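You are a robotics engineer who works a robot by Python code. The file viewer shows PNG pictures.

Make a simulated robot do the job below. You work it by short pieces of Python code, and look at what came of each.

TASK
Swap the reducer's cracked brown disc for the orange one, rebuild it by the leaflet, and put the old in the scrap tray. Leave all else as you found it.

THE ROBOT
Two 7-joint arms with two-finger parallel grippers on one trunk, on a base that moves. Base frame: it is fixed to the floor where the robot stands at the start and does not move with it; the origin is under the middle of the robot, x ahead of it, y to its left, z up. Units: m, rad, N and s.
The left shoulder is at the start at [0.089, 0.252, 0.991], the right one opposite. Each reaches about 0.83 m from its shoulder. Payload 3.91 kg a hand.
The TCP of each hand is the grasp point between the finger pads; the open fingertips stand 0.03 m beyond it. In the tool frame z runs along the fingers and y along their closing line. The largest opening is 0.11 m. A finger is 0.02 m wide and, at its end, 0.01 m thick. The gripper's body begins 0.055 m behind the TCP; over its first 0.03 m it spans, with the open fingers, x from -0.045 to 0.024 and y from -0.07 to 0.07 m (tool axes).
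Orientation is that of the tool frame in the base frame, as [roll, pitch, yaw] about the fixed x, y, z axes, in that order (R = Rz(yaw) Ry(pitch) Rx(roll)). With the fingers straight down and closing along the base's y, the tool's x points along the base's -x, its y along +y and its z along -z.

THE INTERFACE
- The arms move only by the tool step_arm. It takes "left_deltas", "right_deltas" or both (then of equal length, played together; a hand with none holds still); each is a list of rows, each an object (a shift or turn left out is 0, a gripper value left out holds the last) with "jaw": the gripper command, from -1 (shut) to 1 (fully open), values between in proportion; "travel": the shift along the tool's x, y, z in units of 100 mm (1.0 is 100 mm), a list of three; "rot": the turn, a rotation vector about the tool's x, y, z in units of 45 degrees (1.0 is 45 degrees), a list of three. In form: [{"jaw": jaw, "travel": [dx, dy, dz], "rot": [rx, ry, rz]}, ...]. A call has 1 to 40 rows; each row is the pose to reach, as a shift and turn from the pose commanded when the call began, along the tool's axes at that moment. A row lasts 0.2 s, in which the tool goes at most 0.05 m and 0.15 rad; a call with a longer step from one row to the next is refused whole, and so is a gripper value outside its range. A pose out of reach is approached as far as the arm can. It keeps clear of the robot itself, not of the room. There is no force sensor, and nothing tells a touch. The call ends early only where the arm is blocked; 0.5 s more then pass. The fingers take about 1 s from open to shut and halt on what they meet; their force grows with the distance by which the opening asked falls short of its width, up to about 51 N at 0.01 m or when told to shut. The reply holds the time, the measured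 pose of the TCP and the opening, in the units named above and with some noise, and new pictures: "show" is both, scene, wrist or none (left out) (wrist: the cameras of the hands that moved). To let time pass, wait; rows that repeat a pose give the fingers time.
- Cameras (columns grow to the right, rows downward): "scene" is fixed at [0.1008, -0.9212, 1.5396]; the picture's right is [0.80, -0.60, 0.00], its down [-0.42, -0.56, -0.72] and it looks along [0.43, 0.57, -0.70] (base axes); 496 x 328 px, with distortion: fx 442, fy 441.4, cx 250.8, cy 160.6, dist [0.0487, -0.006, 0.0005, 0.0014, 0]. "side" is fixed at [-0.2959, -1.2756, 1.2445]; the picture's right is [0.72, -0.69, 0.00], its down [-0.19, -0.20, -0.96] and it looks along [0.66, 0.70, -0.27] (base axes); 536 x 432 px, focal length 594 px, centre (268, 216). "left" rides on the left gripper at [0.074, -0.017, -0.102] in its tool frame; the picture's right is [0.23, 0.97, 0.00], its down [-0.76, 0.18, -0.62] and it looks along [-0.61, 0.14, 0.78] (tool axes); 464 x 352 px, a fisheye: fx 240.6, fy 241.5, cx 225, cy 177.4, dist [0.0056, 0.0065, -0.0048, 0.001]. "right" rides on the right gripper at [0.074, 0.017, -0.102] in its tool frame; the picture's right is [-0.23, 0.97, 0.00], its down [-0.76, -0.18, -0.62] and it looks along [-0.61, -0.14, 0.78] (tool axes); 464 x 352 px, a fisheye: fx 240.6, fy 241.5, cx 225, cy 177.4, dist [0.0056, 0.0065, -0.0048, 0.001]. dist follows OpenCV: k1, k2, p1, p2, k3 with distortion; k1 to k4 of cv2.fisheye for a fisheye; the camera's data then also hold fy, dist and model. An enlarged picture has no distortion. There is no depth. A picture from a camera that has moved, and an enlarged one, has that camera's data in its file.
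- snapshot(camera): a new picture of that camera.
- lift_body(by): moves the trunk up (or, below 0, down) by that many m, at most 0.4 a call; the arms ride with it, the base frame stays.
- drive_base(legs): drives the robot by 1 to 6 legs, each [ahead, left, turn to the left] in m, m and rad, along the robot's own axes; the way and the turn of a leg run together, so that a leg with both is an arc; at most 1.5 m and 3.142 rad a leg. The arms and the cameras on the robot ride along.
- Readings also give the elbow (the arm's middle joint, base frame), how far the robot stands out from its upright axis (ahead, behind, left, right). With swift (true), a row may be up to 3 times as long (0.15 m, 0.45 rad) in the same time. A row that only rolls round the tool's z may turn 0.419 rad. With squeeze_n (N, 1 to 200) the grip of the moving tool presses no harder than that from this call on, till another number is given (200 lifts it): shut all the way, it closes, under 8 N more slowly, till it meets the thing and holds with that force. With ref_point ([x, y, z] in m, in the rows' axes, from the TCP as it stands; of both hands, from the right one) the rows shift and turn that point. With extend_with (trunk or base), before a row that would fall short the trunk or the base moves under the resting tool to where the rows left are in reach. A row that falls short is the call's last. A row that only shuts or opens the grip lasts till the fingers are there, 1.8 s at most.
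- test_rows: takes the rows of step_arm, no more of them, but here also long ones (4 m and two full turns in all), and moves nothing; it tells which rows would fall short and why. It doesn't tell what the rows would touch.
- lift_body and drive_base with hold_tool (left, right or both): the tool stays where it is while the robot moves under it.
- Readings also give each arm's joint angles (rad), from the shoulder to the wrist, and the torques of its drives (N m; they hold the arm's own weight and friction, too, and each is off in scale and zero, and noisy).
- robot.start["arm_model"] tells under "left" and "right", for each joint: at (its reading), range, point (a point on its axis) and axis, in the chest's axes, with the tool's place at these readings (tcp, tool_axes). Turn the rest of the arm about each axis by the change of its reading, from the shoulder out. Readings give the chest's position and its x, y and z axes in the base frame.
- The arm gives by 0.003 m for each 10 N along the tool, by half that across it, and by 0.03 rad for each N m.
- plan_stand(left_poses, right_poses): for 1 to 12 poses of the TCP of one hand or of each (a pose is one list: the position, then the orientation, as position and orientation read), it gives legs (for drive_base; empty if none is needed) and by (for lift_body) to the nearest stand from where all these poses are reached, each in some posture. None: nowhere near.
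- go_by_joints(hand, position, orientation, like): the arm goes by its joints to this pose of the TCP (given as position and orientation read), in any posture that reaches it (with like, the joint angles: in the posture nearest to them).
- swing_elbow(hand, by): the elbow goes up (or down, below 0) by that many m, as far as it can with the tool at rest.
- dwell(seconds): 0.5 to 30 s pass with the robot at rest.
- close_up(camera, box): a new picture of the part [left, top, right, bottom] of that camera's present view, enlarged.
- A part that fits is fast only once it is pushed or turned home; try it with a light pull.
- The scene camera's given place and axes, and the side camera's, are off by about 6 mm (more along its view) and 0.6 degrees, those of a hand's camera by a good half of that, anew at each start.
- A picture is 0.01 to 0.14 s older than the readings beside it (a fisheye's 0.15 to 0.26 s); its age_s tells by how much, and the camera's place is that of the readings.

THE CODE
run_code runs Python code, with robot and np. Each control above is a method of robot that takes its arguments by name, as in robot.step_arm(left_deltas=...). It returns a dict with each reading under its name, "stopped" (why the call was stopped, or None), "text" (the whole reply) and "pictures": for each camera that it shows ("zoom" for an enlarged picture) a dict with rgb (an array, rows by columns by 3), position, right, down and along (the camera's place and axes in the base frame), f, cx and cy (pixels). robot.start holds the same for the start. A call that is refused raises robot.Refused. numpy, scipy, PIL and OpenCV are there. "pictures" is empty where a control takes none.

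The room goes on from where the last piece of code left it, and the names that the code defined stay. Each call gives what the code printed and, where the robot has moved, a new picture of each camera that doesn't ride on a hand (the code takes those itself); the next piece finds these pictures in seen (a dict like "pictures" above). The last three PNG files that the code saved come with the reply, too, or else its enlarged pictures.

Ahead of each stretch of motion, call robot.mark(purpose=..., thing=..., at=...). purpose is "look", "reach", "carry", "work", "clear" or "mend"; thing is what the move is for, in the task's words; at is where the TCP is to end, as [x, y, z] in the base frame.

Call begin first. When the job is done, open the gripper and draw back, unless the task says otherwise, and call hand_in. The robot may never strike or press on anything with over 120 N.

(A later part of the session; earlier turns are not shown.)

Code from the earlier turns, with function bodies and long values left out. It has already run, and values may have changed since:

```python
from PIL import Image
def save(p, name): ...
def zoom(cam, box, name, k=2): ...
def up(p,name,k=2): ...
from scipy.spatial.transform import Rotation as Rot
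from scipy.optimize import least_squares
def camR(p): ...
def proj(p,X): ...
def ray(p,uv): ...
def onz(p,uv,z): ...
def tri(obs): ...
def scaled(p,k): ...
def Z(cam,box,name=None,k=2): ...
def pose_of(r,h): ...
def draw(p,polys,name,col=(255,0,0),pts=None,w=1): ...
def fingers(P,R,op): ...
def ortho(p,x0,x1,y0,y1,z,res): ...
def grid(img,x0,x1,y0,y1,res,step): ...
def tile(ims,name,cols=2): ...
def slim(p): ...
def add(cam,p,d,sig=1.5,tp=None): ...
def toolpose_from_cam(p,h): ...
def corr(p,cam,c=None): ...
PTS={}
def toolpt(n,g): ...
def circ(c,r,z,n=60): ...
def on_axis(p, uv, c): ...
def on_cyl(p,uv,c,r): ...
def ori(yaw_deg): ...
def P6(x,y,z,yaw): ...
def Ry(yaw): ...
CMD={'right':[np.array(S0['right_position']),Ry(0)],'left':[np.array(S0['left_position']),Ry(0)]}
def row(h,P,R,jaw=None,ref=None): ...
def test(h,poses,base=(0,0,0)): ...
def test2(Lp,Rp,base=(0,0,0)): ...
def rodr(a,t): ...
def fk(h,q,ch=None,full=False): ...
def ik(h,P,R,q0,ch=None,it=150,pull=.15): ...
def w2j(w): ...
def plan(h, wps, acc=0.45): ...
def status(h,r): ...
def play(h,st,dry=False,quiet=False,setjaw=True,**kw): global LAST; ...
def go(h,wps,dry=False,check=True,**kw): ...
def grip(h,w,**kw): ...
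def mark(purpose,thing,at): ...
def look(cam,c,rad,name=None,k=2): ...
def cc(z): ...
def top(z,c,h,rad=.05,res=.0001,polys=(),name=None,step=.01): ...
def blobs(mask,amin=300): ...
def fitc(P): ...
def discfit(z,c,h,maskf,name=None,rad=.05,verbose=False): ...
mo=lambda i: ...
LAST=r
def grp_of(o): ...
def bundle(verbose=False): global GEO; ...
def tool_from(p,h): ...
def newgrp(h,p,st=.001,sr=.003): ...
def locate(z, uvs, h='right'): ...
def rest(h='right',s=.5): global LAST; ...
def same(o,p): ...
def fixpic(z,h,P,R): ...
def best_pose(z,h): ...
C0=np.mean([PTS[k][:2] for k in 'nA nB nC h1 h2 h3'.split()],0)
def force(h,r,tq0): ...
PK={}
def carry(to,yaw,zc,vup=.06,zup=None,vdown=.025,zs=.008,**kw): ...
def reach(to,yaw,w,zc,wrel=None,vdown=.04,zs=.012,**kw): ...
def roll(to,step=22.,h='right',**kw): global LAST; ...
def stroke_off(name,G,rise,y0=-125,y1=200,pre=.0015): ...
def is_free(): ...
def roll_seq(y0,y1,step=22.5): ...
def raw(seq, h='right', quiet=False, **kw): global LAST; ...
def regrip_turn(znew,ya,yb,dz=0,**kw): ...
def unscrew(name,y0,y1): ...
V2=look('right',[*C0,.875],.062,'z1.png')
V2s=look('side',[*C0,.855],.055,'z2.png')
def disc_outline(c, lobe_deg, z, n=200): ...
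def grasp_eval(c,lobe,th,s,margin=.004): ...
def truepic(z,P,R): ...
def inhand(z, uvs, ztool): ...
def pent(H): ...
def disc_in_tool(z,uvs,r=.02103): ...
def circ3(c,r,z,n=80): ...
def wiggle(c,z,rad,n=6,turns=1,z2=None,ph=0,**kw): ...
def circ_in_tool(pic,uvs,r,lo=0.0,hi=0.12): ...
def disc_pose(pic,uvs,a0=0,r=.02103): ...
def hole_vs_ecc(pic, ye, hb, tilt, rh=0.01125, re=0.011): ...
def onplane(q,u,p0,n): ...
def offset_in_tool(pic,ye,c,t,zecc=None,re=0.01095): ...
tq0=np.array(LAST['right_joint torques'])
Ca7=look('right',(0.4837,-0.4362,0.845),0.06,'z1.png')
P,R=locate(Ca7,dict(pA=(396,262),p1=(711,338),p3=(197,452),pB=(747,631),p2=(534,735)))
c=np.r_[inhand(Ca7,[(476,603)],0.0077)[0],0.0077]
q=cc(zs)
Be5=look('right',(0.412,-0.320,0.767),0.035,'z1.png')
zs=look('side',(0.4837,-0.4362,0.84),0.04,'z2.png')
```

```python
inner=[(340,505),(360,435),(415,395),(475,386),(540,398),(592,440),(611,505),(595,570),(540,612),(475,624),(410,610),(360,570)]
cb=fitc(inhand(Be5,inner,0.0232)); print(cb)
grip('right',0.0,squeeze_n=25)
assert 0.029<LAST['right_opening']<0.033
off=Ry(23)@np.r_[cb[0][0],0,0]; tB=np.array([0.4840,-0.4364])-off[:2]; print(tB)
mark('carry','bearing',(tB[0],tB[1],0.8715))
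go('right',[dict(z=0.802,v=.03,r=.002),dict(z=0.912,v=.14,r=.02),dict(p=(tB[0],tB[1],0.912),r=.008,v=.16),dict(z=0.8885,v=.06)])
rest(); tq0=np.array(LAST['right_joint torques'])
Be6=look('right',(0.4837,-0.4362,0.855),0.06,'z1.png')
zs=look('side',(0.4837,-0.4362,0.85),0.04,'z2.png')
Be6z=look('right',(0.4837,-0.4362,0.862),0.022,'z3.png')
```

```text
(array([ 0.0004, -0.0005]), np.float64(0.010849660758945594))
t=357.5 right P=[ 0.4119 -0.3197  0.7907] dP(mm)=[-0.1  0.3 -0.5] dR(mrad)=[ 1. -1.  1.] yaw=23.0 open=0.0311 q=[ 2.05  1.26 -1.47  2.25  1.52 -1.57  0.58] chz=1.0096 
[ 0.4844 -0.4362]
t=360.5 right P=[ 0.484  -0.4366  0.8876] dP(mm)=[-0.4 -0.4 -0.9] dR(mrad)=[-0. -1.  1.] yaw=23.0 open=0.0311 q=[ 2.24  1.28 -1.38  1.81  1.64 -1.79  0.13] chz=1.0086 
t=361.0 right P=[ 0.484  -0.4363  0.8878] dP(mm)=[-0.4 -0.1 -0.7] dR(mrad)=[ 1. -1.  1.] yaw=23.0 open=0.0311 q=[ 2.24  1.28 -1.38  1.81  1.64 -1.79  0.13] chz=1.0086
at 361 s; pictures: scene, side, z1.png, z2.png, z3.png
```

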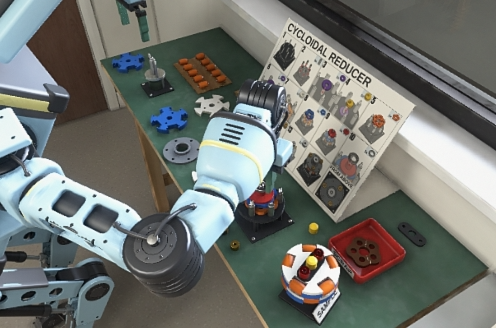

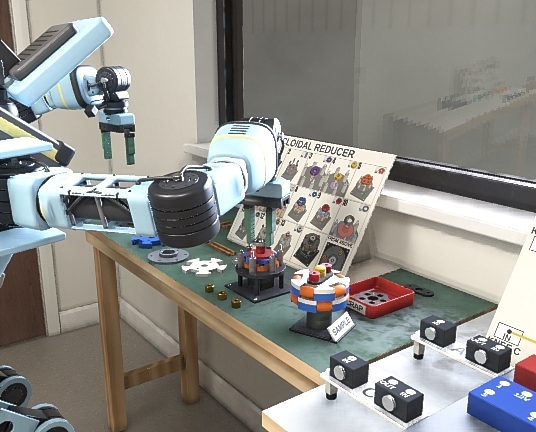

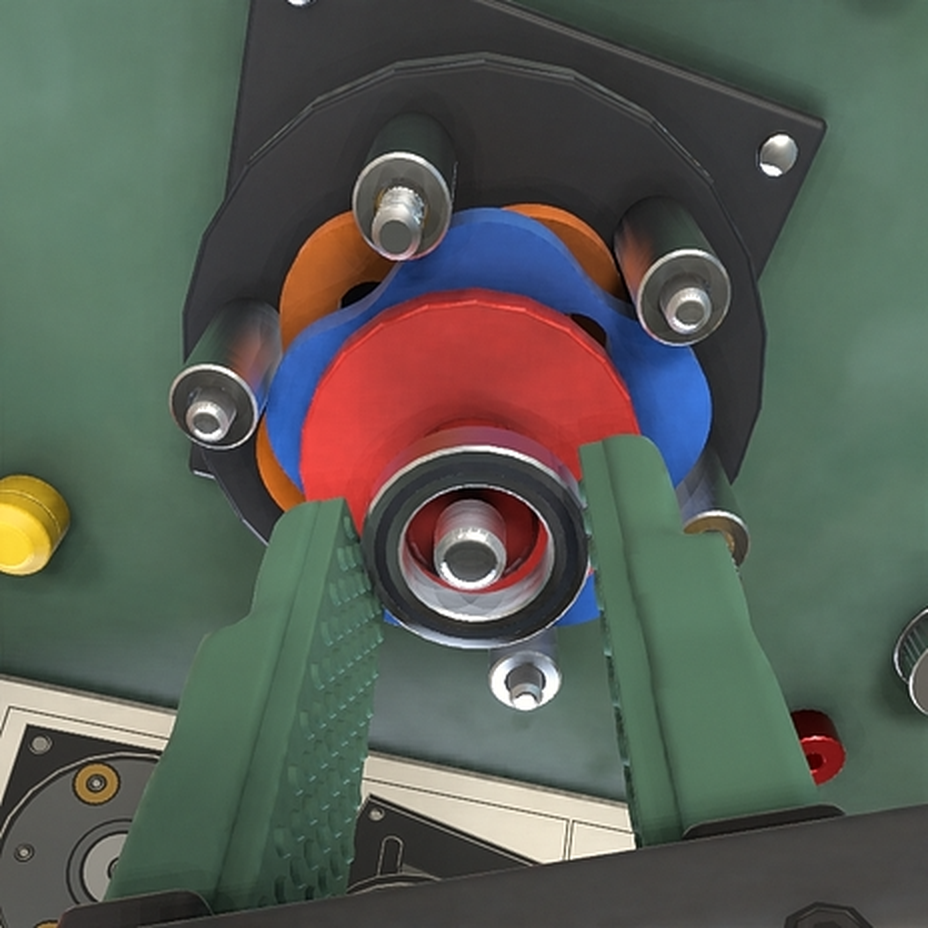

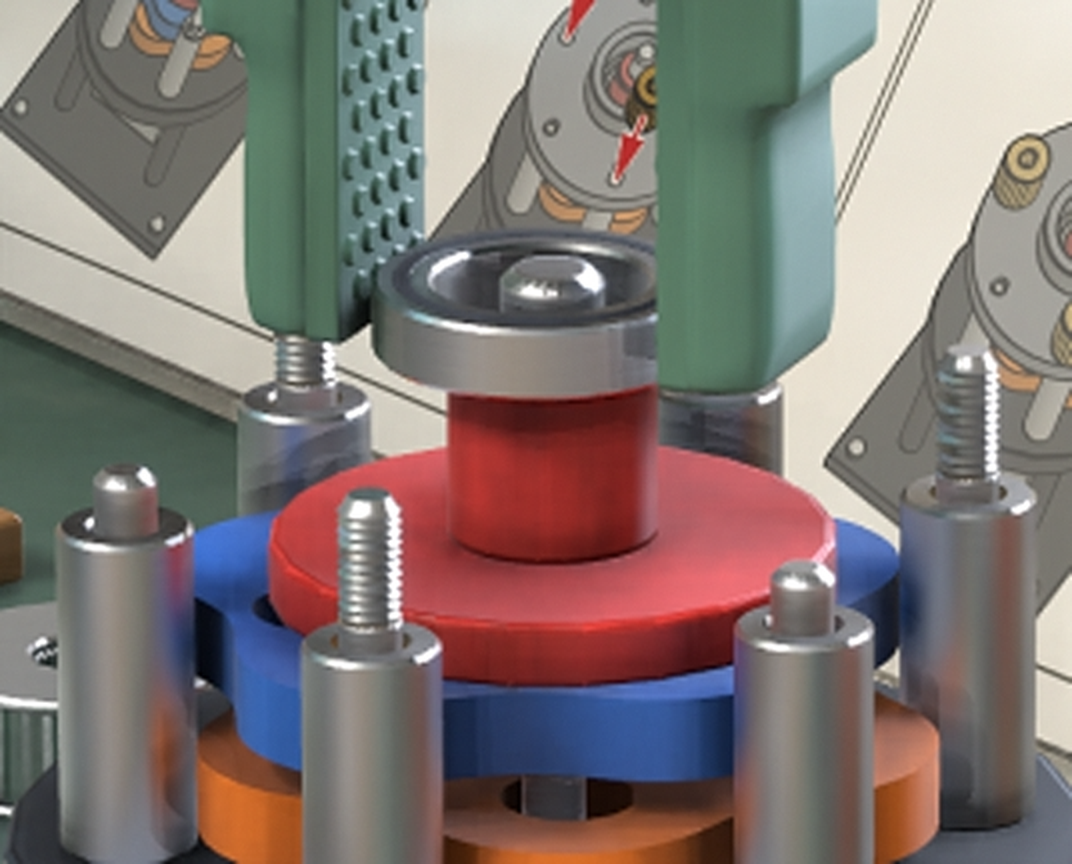

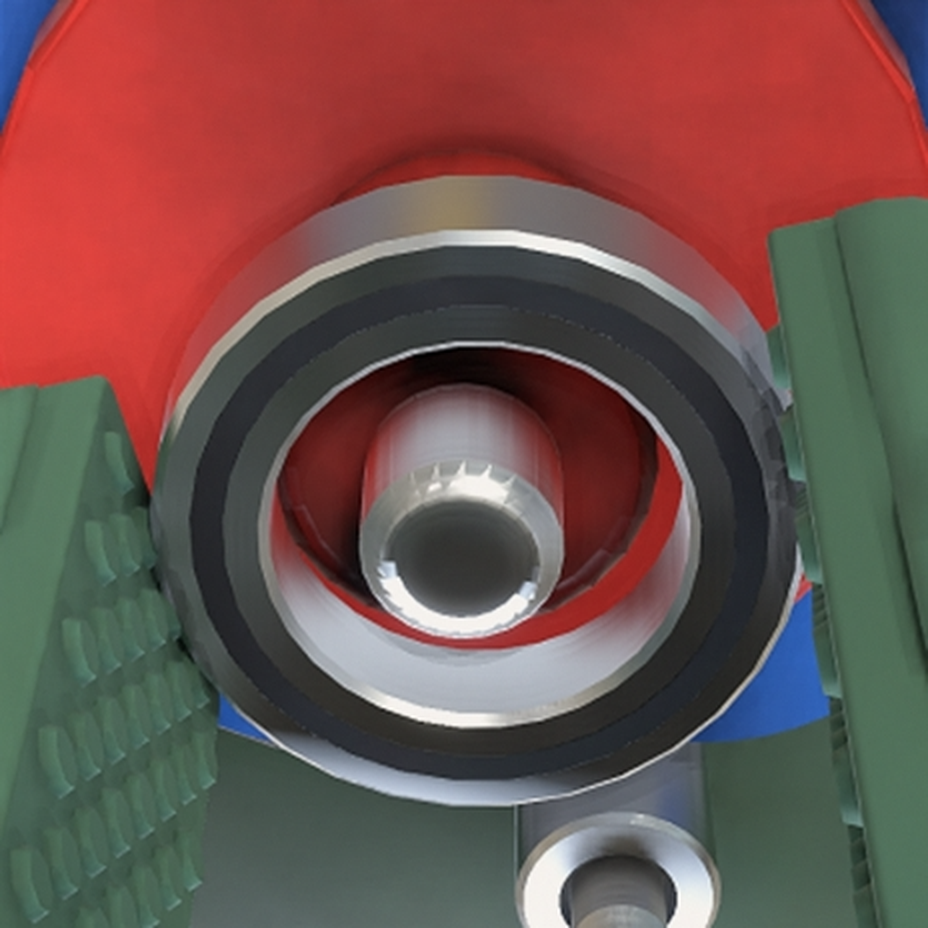

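```python
P,R=locate(Be6,dict(pA=(393,238),p1=(689,311),p3=(204,421),p2=(525,700)))
inner=[(257,528),(285,425),(370,362),(478,340),(580,365),(665,430),(699,528),(675,630),(590,705),(478,728),(365,703),(285,625)]
cb=fitc(inhand(Be6z,inner,0.0232)); print(cb, P+R@np.r_[cb[0],0.0232])
q=corr(truepic(Be6z,P,R),'right')
for z in (0.865,0.8657): print('spigot',z,onz(q,(460,557),z))
qs=cc(zs); print(proj(qs,[P+R@np.r_[cb[0],0.027]]))
```

```text
locate: P [ 0.4835 -0.4354  0.8888] rot [ 1.8 -2.4  1.1] rms px 1.2 cmd [ 0.4844 -0.4362  0.8885]
(array([0.0004, 0.0001]), np.float64(0.01073399171252342)) [ 0.4832 -0.4354  0.8656]
spigot 0.865 [ 0.4844 -0.4361  0.865 ]
spigot 0.8657 [ 0.484  -0.4362  0.8657]
[[538.0208 306.2106]]
at 361 s; pictures: none, as the robot has not moved
```

```python
go('right',[dict(p=(0.4851,-0.4368,0.8875),v=.005,r=.0004),dict(z=0.882,v=.008)])
print(force('right',LAST,tq0))
if LAST['right_position'][2]-CMD['right'][0][2]<0.0018:
    go('right',[dict(p=(0.4848,-0.4366,0.8695),v=.016)])
rest(); print(force('right',LAST,tq0))
Be7=look('right',(0.4837,-0.4362,0.85),0.04,'z1.png')
zs=look('side',(0.4837,-0.4362,0.85),0.04,'z2.png')
```

```text
t=362.3 right P=[ 0.4854 -0.4363  0.881 ] dP(mm)=[ 0.3  0.5 -1. ] dR(mrad)=[ 1. -1.  1.] yaw=23.0 open=0.0311 q=[ 2.22  1.28 -1.38  1.8   1.63 -1.78  0.13] chz=1.0086 
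(array([-2.2, -1.6,  0.5]), array([-0.27,  1.39,  0.15,  0.23, -0.12,  0.09,  0.07]))
t=363.6 right P=[ 0.4846 -0.4371  0.8698] dP(mm)=[-0.2 -0.5  0.3] dR(mrad)=[ 1. -3.  1.] yaw=23.0 open=0.0311 q=[ 2.2   1.29 -1.39  1.82  1.62 -1.75  0.13] chz=1.0086 
t=364.1 right P=[ 0.4846 -0.437   0.8698] dP(mm)=[-0.2 -0.4  0.3] dR(mrad)=[ 0. -4.  0.] yaw=23.0 open=0.0311 q=[ 2.2   1.29 -1.39  1.82  1.62 -1.75  0.13] chz=1.0086 
(array([-2.3, -1.1, -2.4]), array([-1.22,  1.13, -1.12,  0.21,  0.13, -0.02,  0.  ]))
at 364 s; pictures: scene, side, z1.png, z2.png
```

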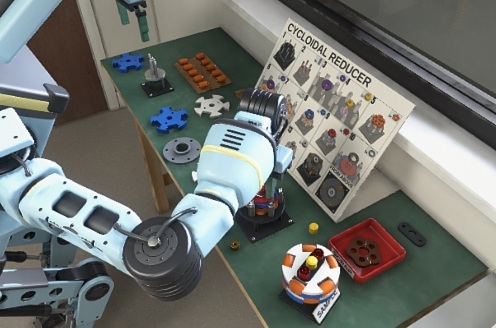

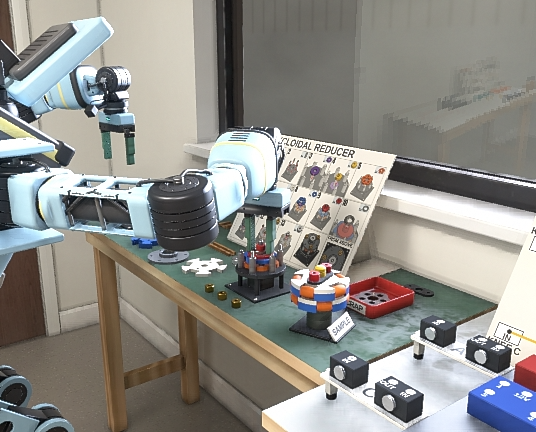

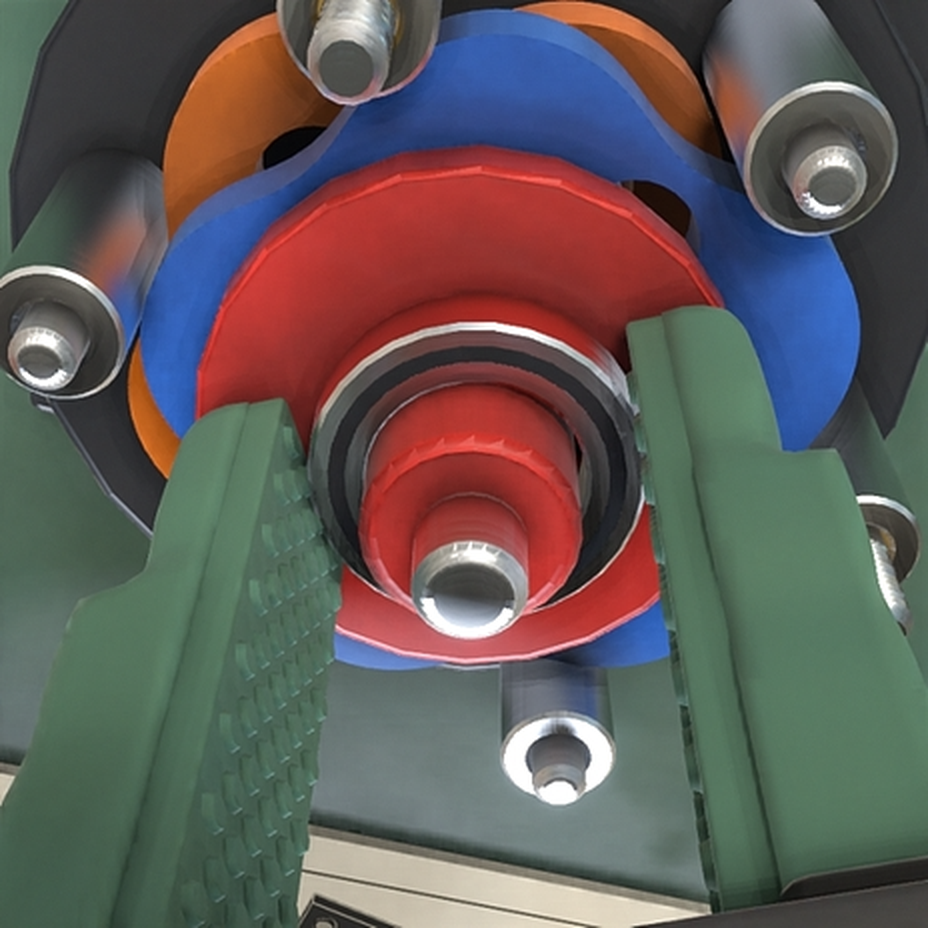

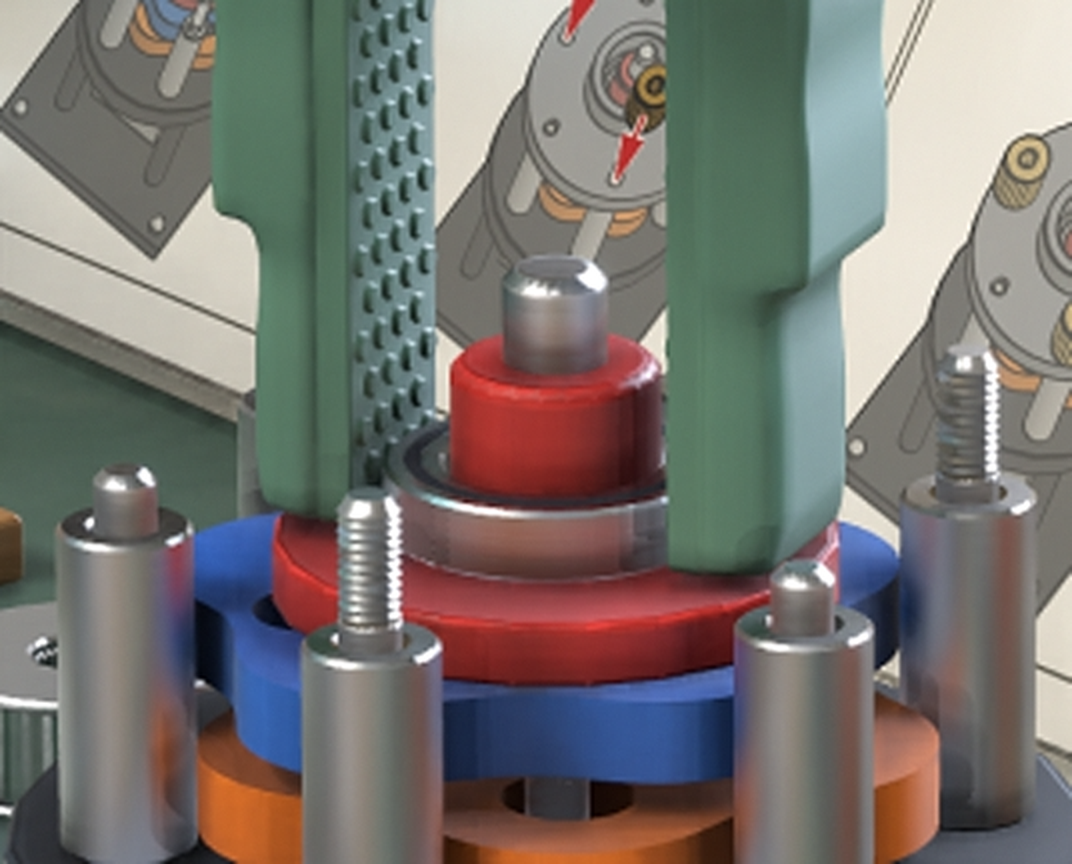

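```python
P,R=locate(Be7,dict(pA=(348,68),p1=(828,188),p3=(41,361),p2=(559,789)))
q=corr(truepic(Be7,P,R),'right')
print('bearing',P+R@np.r_[cb[0],0.0232],'spigot',onz(q,(470,596),0.8657))
Image.fromarray(PK['cover']['pic']['rgb']).save('z1.png'); Image.fromarray(V2['rgb']).save('z2.png'); Image.fromarray(V2s['rgb']).save('z3.png')
```

```text
locate: P [ 0.4842 -0.4358  0.8716] rot [ 1.1 -3.5  2.3] rms px 0.81 cmd [ 0.4848 -0.4366  0.8695]
bearing [ 0.4839 -0.4359  0.8484] spigot [ 0.4845 -0.4362  0.8657]
at 364 s; pictures: z1.png, z2.png, z3.png
```

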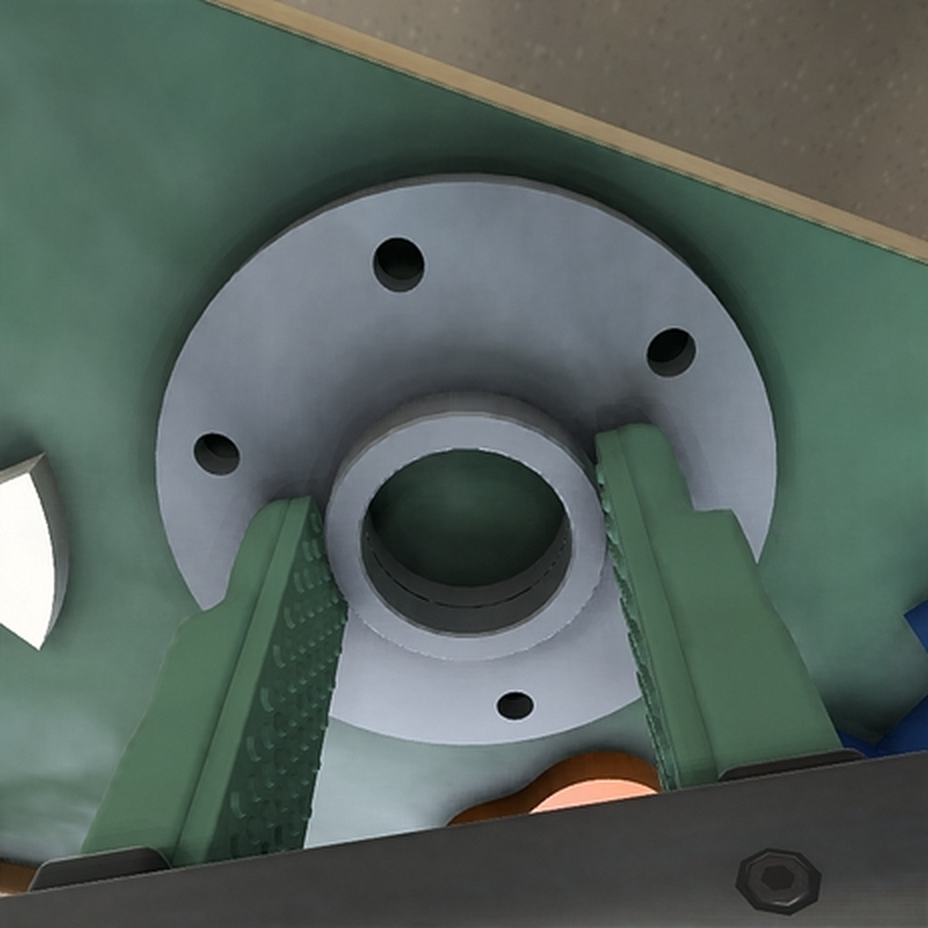

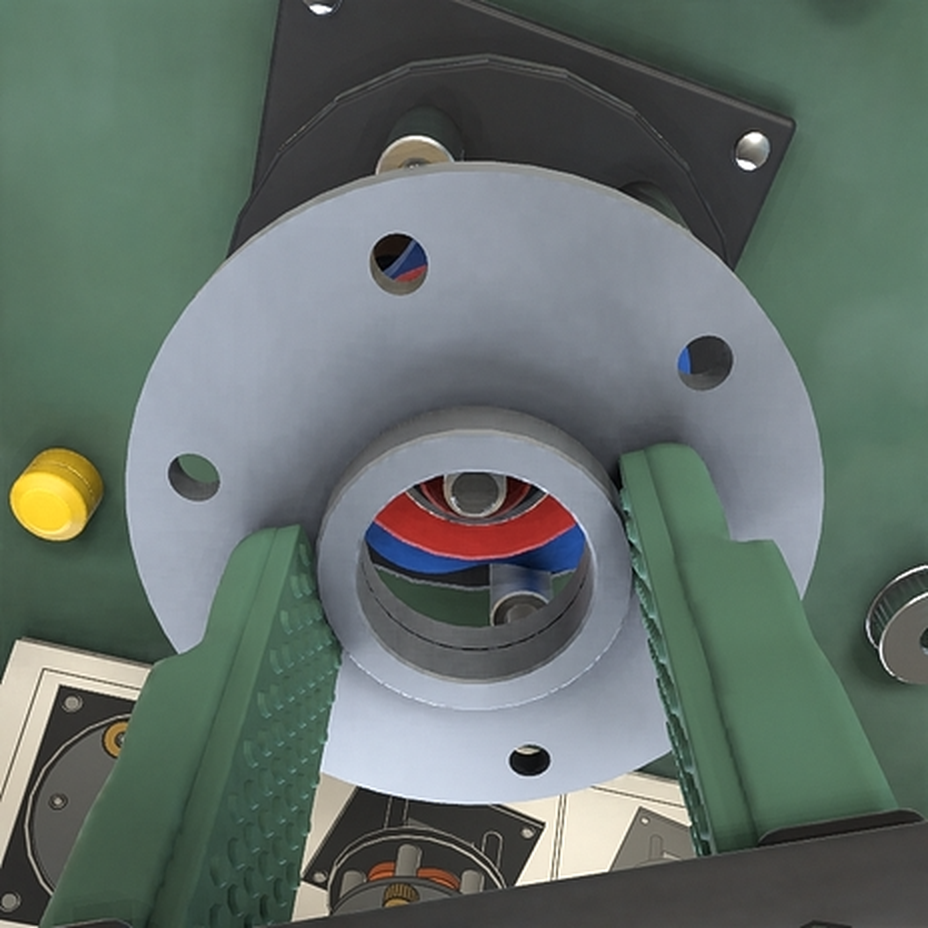

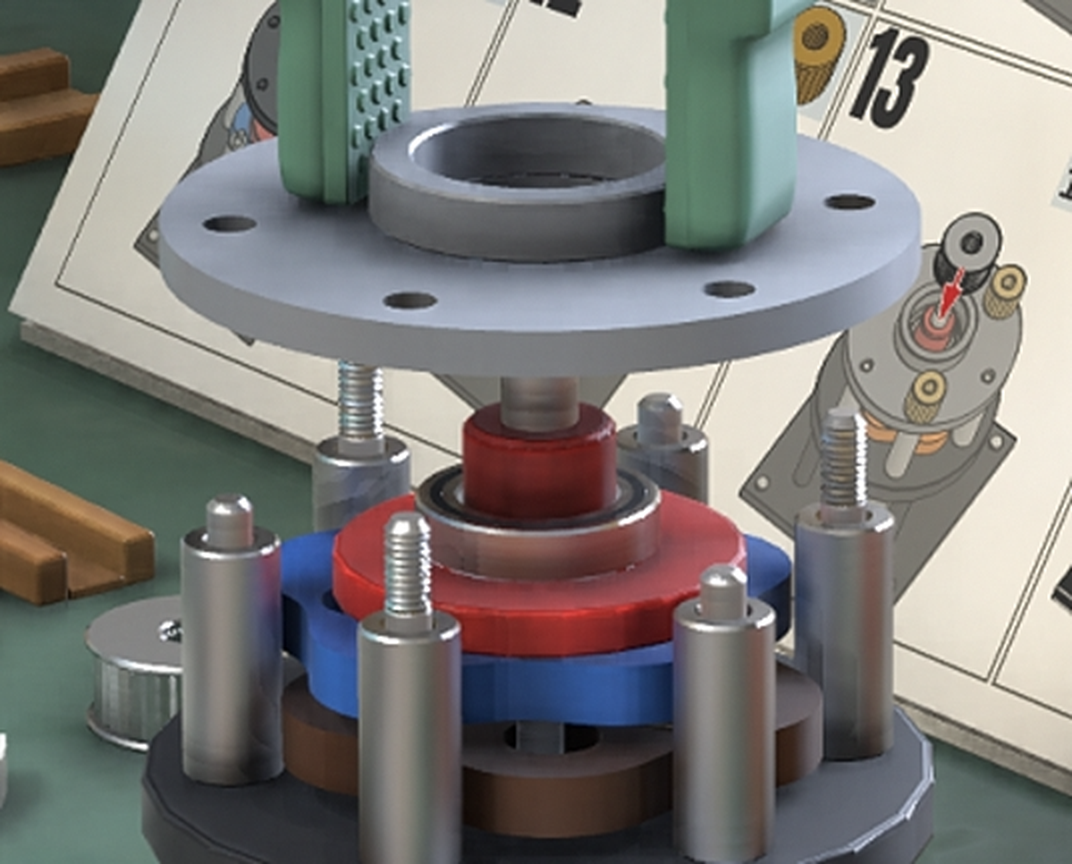

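```python
mark('clear','bearing',(0.4846,-0.4365,0.905))
play('right',[np.r_[0.4846,-0.4365,0.8712,23,0.041]],quiet=True)
mark('reach','cover',(0.4545,-0.145,0.7975))
go('right',[dict(z=0.884,v=.06,r=.002),dict(z=0.912,v=.15,r=.012),dict(p=(0.4545,-0.145,0.89),w=0.056,r=.03),dict(z=0.811,v=.14,r=.002),dict(z=0.7975,v=.04)])
rest()
V5=look('right',(0.455,-0.1448,0.77),0.062,'z1.png')
zs=look('side',(0.4837,-0.4362,0.85),0.04,'z2.png')
```

```text
t=368.2 right P=[ 0.4521 -0.1439  0.797 ] dP(mm)=[-2.4  1.1 -0.5] dR(mrad)=[-4.  5. -1.] yaw=23.0 open=0.0563 q=[ 2.14  0.68 -1.52  2.06  1.53 -1.6   0.98] chz=1.0068 
t=368.7 right P=[ 0.4519 -0.1438  0.7973] dP(mm)=[-2.6  1.2 -0.2] dR(mrad)=[-4.  5. -1.] yaw=23.0 open=0.0563 q=[ 2.14  0.68 -1.52  2.06  1.53 -1.6   0.98] chz=1.0069
at 369 s; pictures: scene, side, z1.png, z2.png
```

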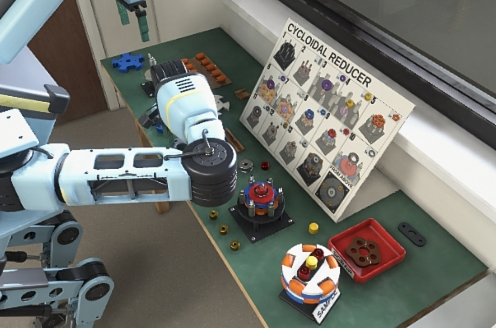

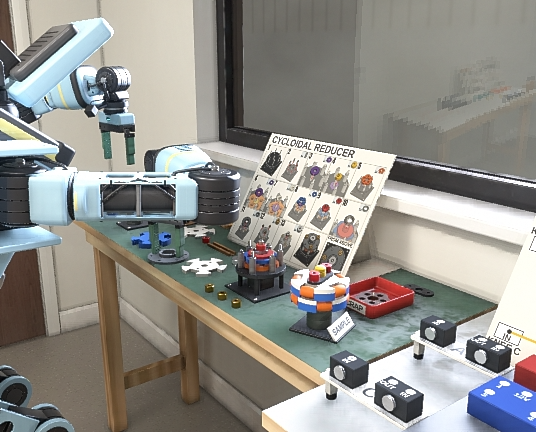

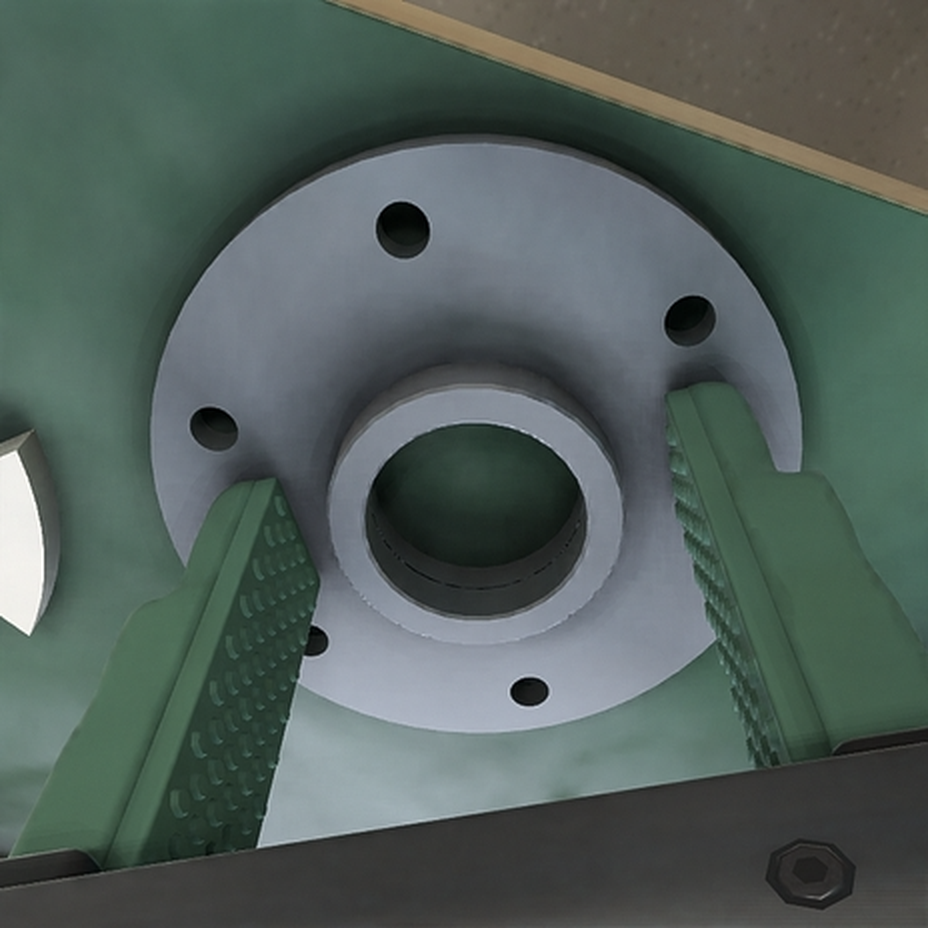

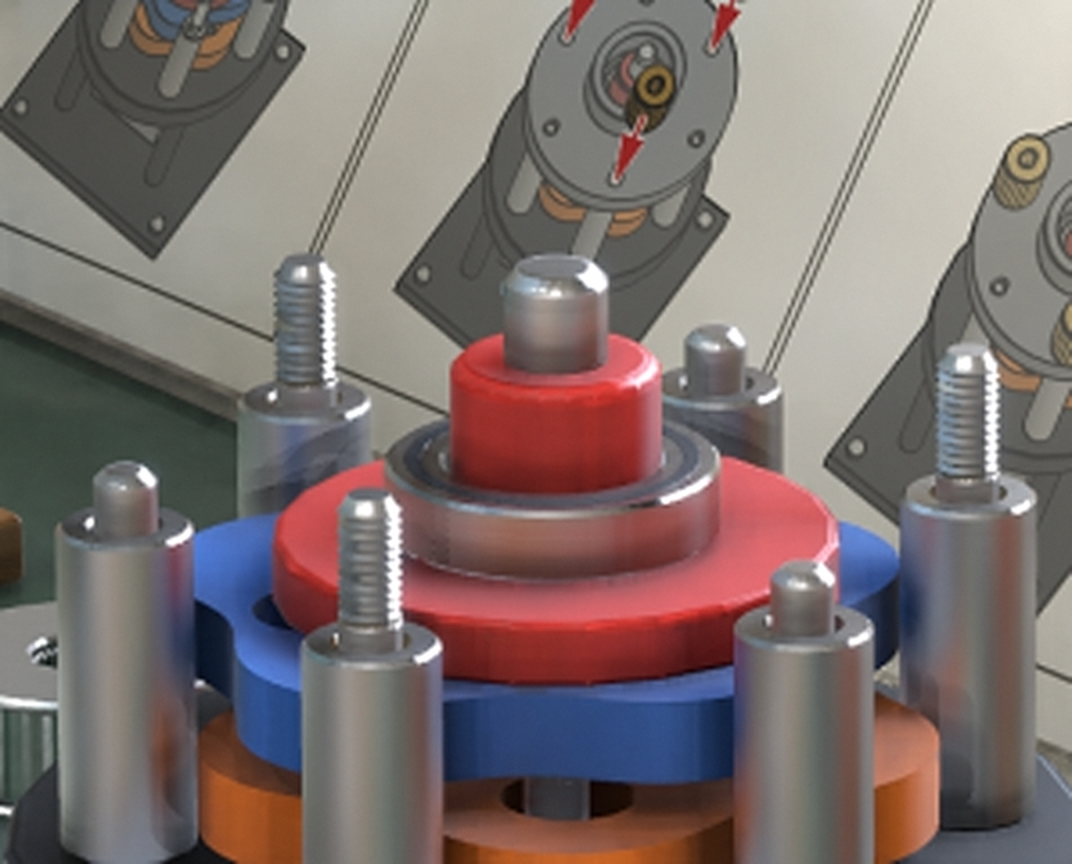

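```python
def cover_pose(pic,uvs,angs,r=.04):
    q=corr(fixpic(pic,'right',np.zeros(3),np.eye(3)),'right'); U=np.array(uvs,float)
    def f(x):
        R=Rot.from_rotvec([x[3],x[4],0]).as_matrix(); a=np.radians(x[5]+np.array(angs,float))
        X=x[:3]+np.c_[r*np.cos(a),r*np.sin(a),np.zeros(len(a))]@R.T
        return np.r_[(proj(q,X)-U).ravel(),x[3]/.02,x[4]/.02]
    s=least_squares(f,[0.0,0,0.031,0,0,0],x_scale=[1e-3]*3+[.01,.01,1]); 
    return s.x[:3],np.degrees(s.x[3:5]).round(2),round(s.x[5],2),round(np.sqrt((s.fun**2).mean()),2)
print('now',cover_pose(V5,[(403,230),(690,321),(214,429),(529,692)],[0,60,-60,180]))
print('ref',cover_pose(V2,[(399,264),(705,362),(194,477),(529,760)],[0,60,-60,180]))
```

```text
now (array([-0.0011, -0.001 ,  0.031 ]), array([ 0.07, -0.14]), np.float64(0.01), np.float64(0.12))
ref (array([-0.0008, -0.    ,  0.0313]), array([ 0.4 , -0.06]), np.float64(0.28), np.float64(0.22))
at 369 s; pictures: none, as the robot has not moved
```

```python
p=CMD['right'][0]+Ry(23)@np.array([-0.0008,-0.0009,0]); print(p)
play('right',[np.r_[p,23,0.056]],quiet=True)
grip('right',0.0,squeeze_n=35)
assert 0.040<LAST['right_opening']<0.047
mark('carry','cover',(0.4837,-0.4362,0.8795))
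go('right',[dict(z=0.809,v=.03,r=.002),dict(z=0.918,v=.12,r=.025),dict(p=(0.4837,-0.4362,0.918),r=.008,v=.16),dict(z=0.8955,v=.05)])
rest(); tq0=np.array(LAST['right_joint torques'])
V6=look('right',(0.4837,-0.4362,0.86),0.065,'z1.png')
zs=look('side',(0.4837,-0.4362,0.855),0.045,'z2.png')
zc=look('scene',(0.4837,-0.4362,0.855),0.055,'z3.png')
```

```text
[ 0.4556 -0.1455  0.7975]
t=370.2 right P=[ 0.4556 -0.1459  0.798 ] dP(mm)=[ 0.  -0.4  0.5] dR(mrad)=[-4.  5. -1.] yaw=23.0 open=0.0431 q=[ 2.14  0.69 -1.52  2.06  1.53 -1.6   0.97] chz=1.0068 
t=374.2 right P=[ 0.4829 -0.4363  0.8956] dP(mm)=[-0.8 -0.1  0.1] dR(mrad)=[-4.  5. -1.] yaw=23.0 open=0.0431 q=[ 2.19  1.27 -1.31  1.8   1.63 -1.82  0.13] chz=1.0112 
t=374.7 right P=[ 0.4828 -0.4363  0.8956] dP(mm)=[-0.9 -0.1  0.1] dR(mrad)=[-4.  5. -1.] yaw=23.0 open=0.0431 q=[ 2.19  1.27 -1.31  1.8   1.63 -1.82  0.13] chz=1.0112
at 375 s; pictures: scene, side, z1.png, z2.png, z3.png
```

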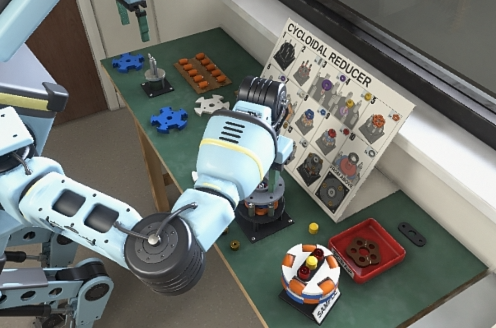

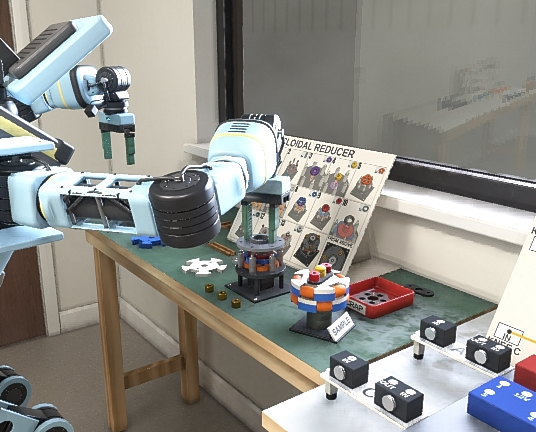

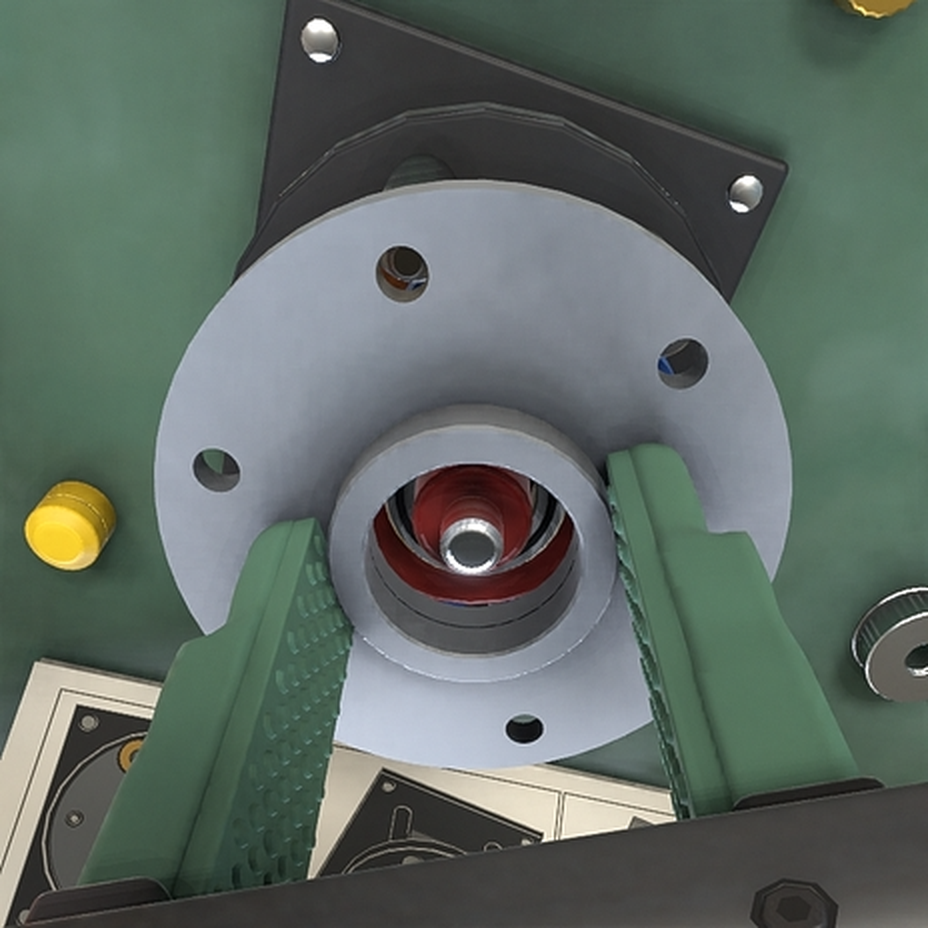

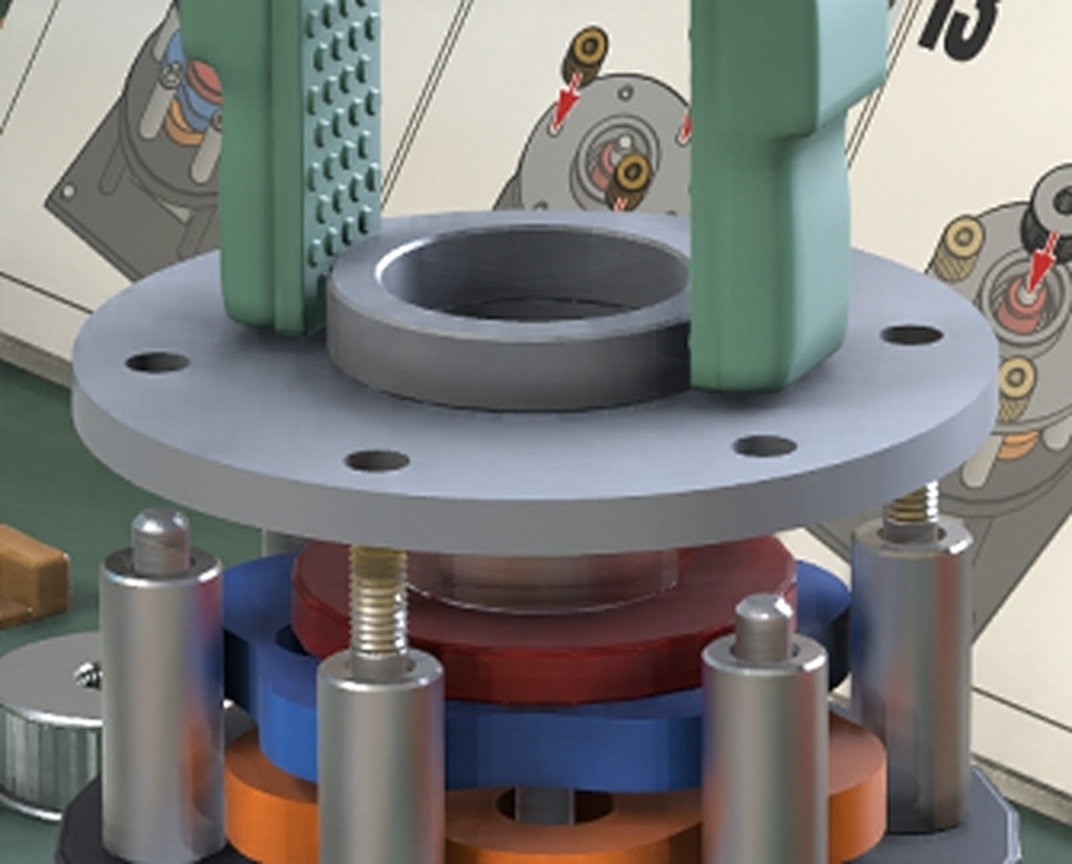

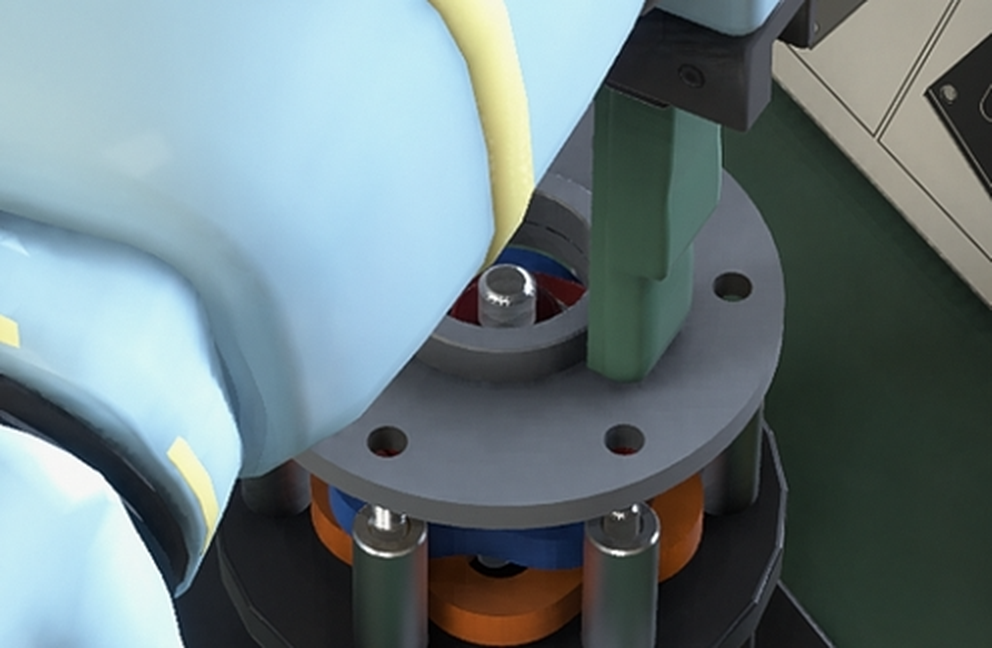

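```python
cV,tV,aV,e=cover_pose(V6,[(402,274),(683,363),(216,470),(524,729)],[0,60,-60,180]); print(cV,tV,aV,e)
P,R=locate(V6,{'pA':(406,262),'S1':(745,192),'S2':(321,38),(0.4845,-0.4362,0.8657):(470,548)})
for nm,a in (('pA',0),('pB',120),('pC',-120)):
    X=P+R@(cV+[.04*np.cos(np.radians(a+aV)),.04*np.sin(np.radians(a+aV)),0.006]); print(nm,X,((X-PTS[nm])*1000).round(2))
qs=cc(zs); qc=cc(zc)
for nm,us,uc in (('pA',(377,461),(387,441)),('p3',(765,446),(624,440)),('pC',(912,335),(732,287))):
    print(nm,onz(qc,uc,(P+R@cV)[2])-PTS[nm])
```

```text
[0.0001 0.     0.0312] [ 0.16 -0.09] -0.01 0.17
locate: P [ 0.4832 -0.4359  0.8961] rot [-3.  -2.2 -0.3] rms px 0.77 cmd [ 0.4837 -0.4362  0.8955]
pA [ 0.4464 -0.4517  0.8589] [-0.5   0.05  2.91]
pB [ 0.4881 -0.3963  0.8588] [-0.59  0.11  2.83]
pC [ 0.5151 -0.4601  0.8591] [-0.49  0.16  3.08]
pA [-0.0008 -0.0011  0.0089]
p3 [-0.001  -0.0012  0.0175]
pC [-0.0012 -0.0013  0.0089]
at 375 s; pictures: none, as the robot has not moved
```

```python
def down_checked(zs_,v=.01,tol=.0018):
    for z in zs_:
        go('right',[dict(z=z,v=v)])
        f=force('right',LAST,tq0); print(f[0])
        if LAST['right_position'][2]-CMD['right'][0][2]>tol and f[0][2]<-2.5: print('contact'); return False
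    return True
go('right',[dict(p=(0.4842,-0.4362,0.894),v=.008,r=.0005),dict(z=0.888,v=.01)])
f=force('right',LAST,tq0); print(f[0])
if LAST['right_position'][2]-CMD['right'][0][2]<0.0018: down_checked([0.8805,0.8775])
rest(); print(force('right',LAST,tq0))
V7=look('right',(0.4837,-0.4362,0.85),0.065,'z1.png')
zs=look('side',(0.4837,-0.4362,0.845),0.045,'z2.png')
```

```text
t=376.0 right P=[ 0.4845 -0.4363  0.888 ] dP(mm)=[ 0.3 -0.1  0. ] dR(mrad)=[-4.  5. -1.] yaw=23.0 open=0.0431 q=[ 2.18  1.27 -1.32  1.8   1.62 -1.8   0.14] chz=1.0112 
[-1.8 -0.8 -0.5]
t=377.3 right P=[ 0.4843 -0.4357  0.8807] dP(mm)=[0.1 0.5 0.2] dR(mrad)=[-4.  5. -1.] yaw=23.0 open=0.0431 q=[ 2.16  1.28 -1.32  1.81  1.61 -1.79  0.13] chz=1.0112 
[-1.8 -1.4 -0.4]
t=377.9 right P=[ 0.4846 -0.4368  0.8788] dP(mm)=[ 0.4 -0.6  1.3] dR(mrad)=[-3.  3. -1.] yaw=23.0 open=0.0431 q=[ 2.16  1.28 -1.32  1.81  1.61 -1.78  0.13] chz=1.0113 
[ 0.9 -0.1 -6.8]
t=378.4 right P=[ 0.4846 -0.4368  0.8788] dP(mm)=[ 0.4 -0.6  1.3] dR(mrad)=[-3.  3. -1.] yaw=23.0 open=0.0431 q=[ 2.16  1.28 -1.32  1.81  1.61 -1.78  0.13] chz=1.0112 
(array([-1.6, -0.2, -4.6]), array([-1.98,  0.58, -1.73,  0.47, -0.03,  0.12, -0.01]))
at 378 s; pictures: scene, side, z1.png, z2.png
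```

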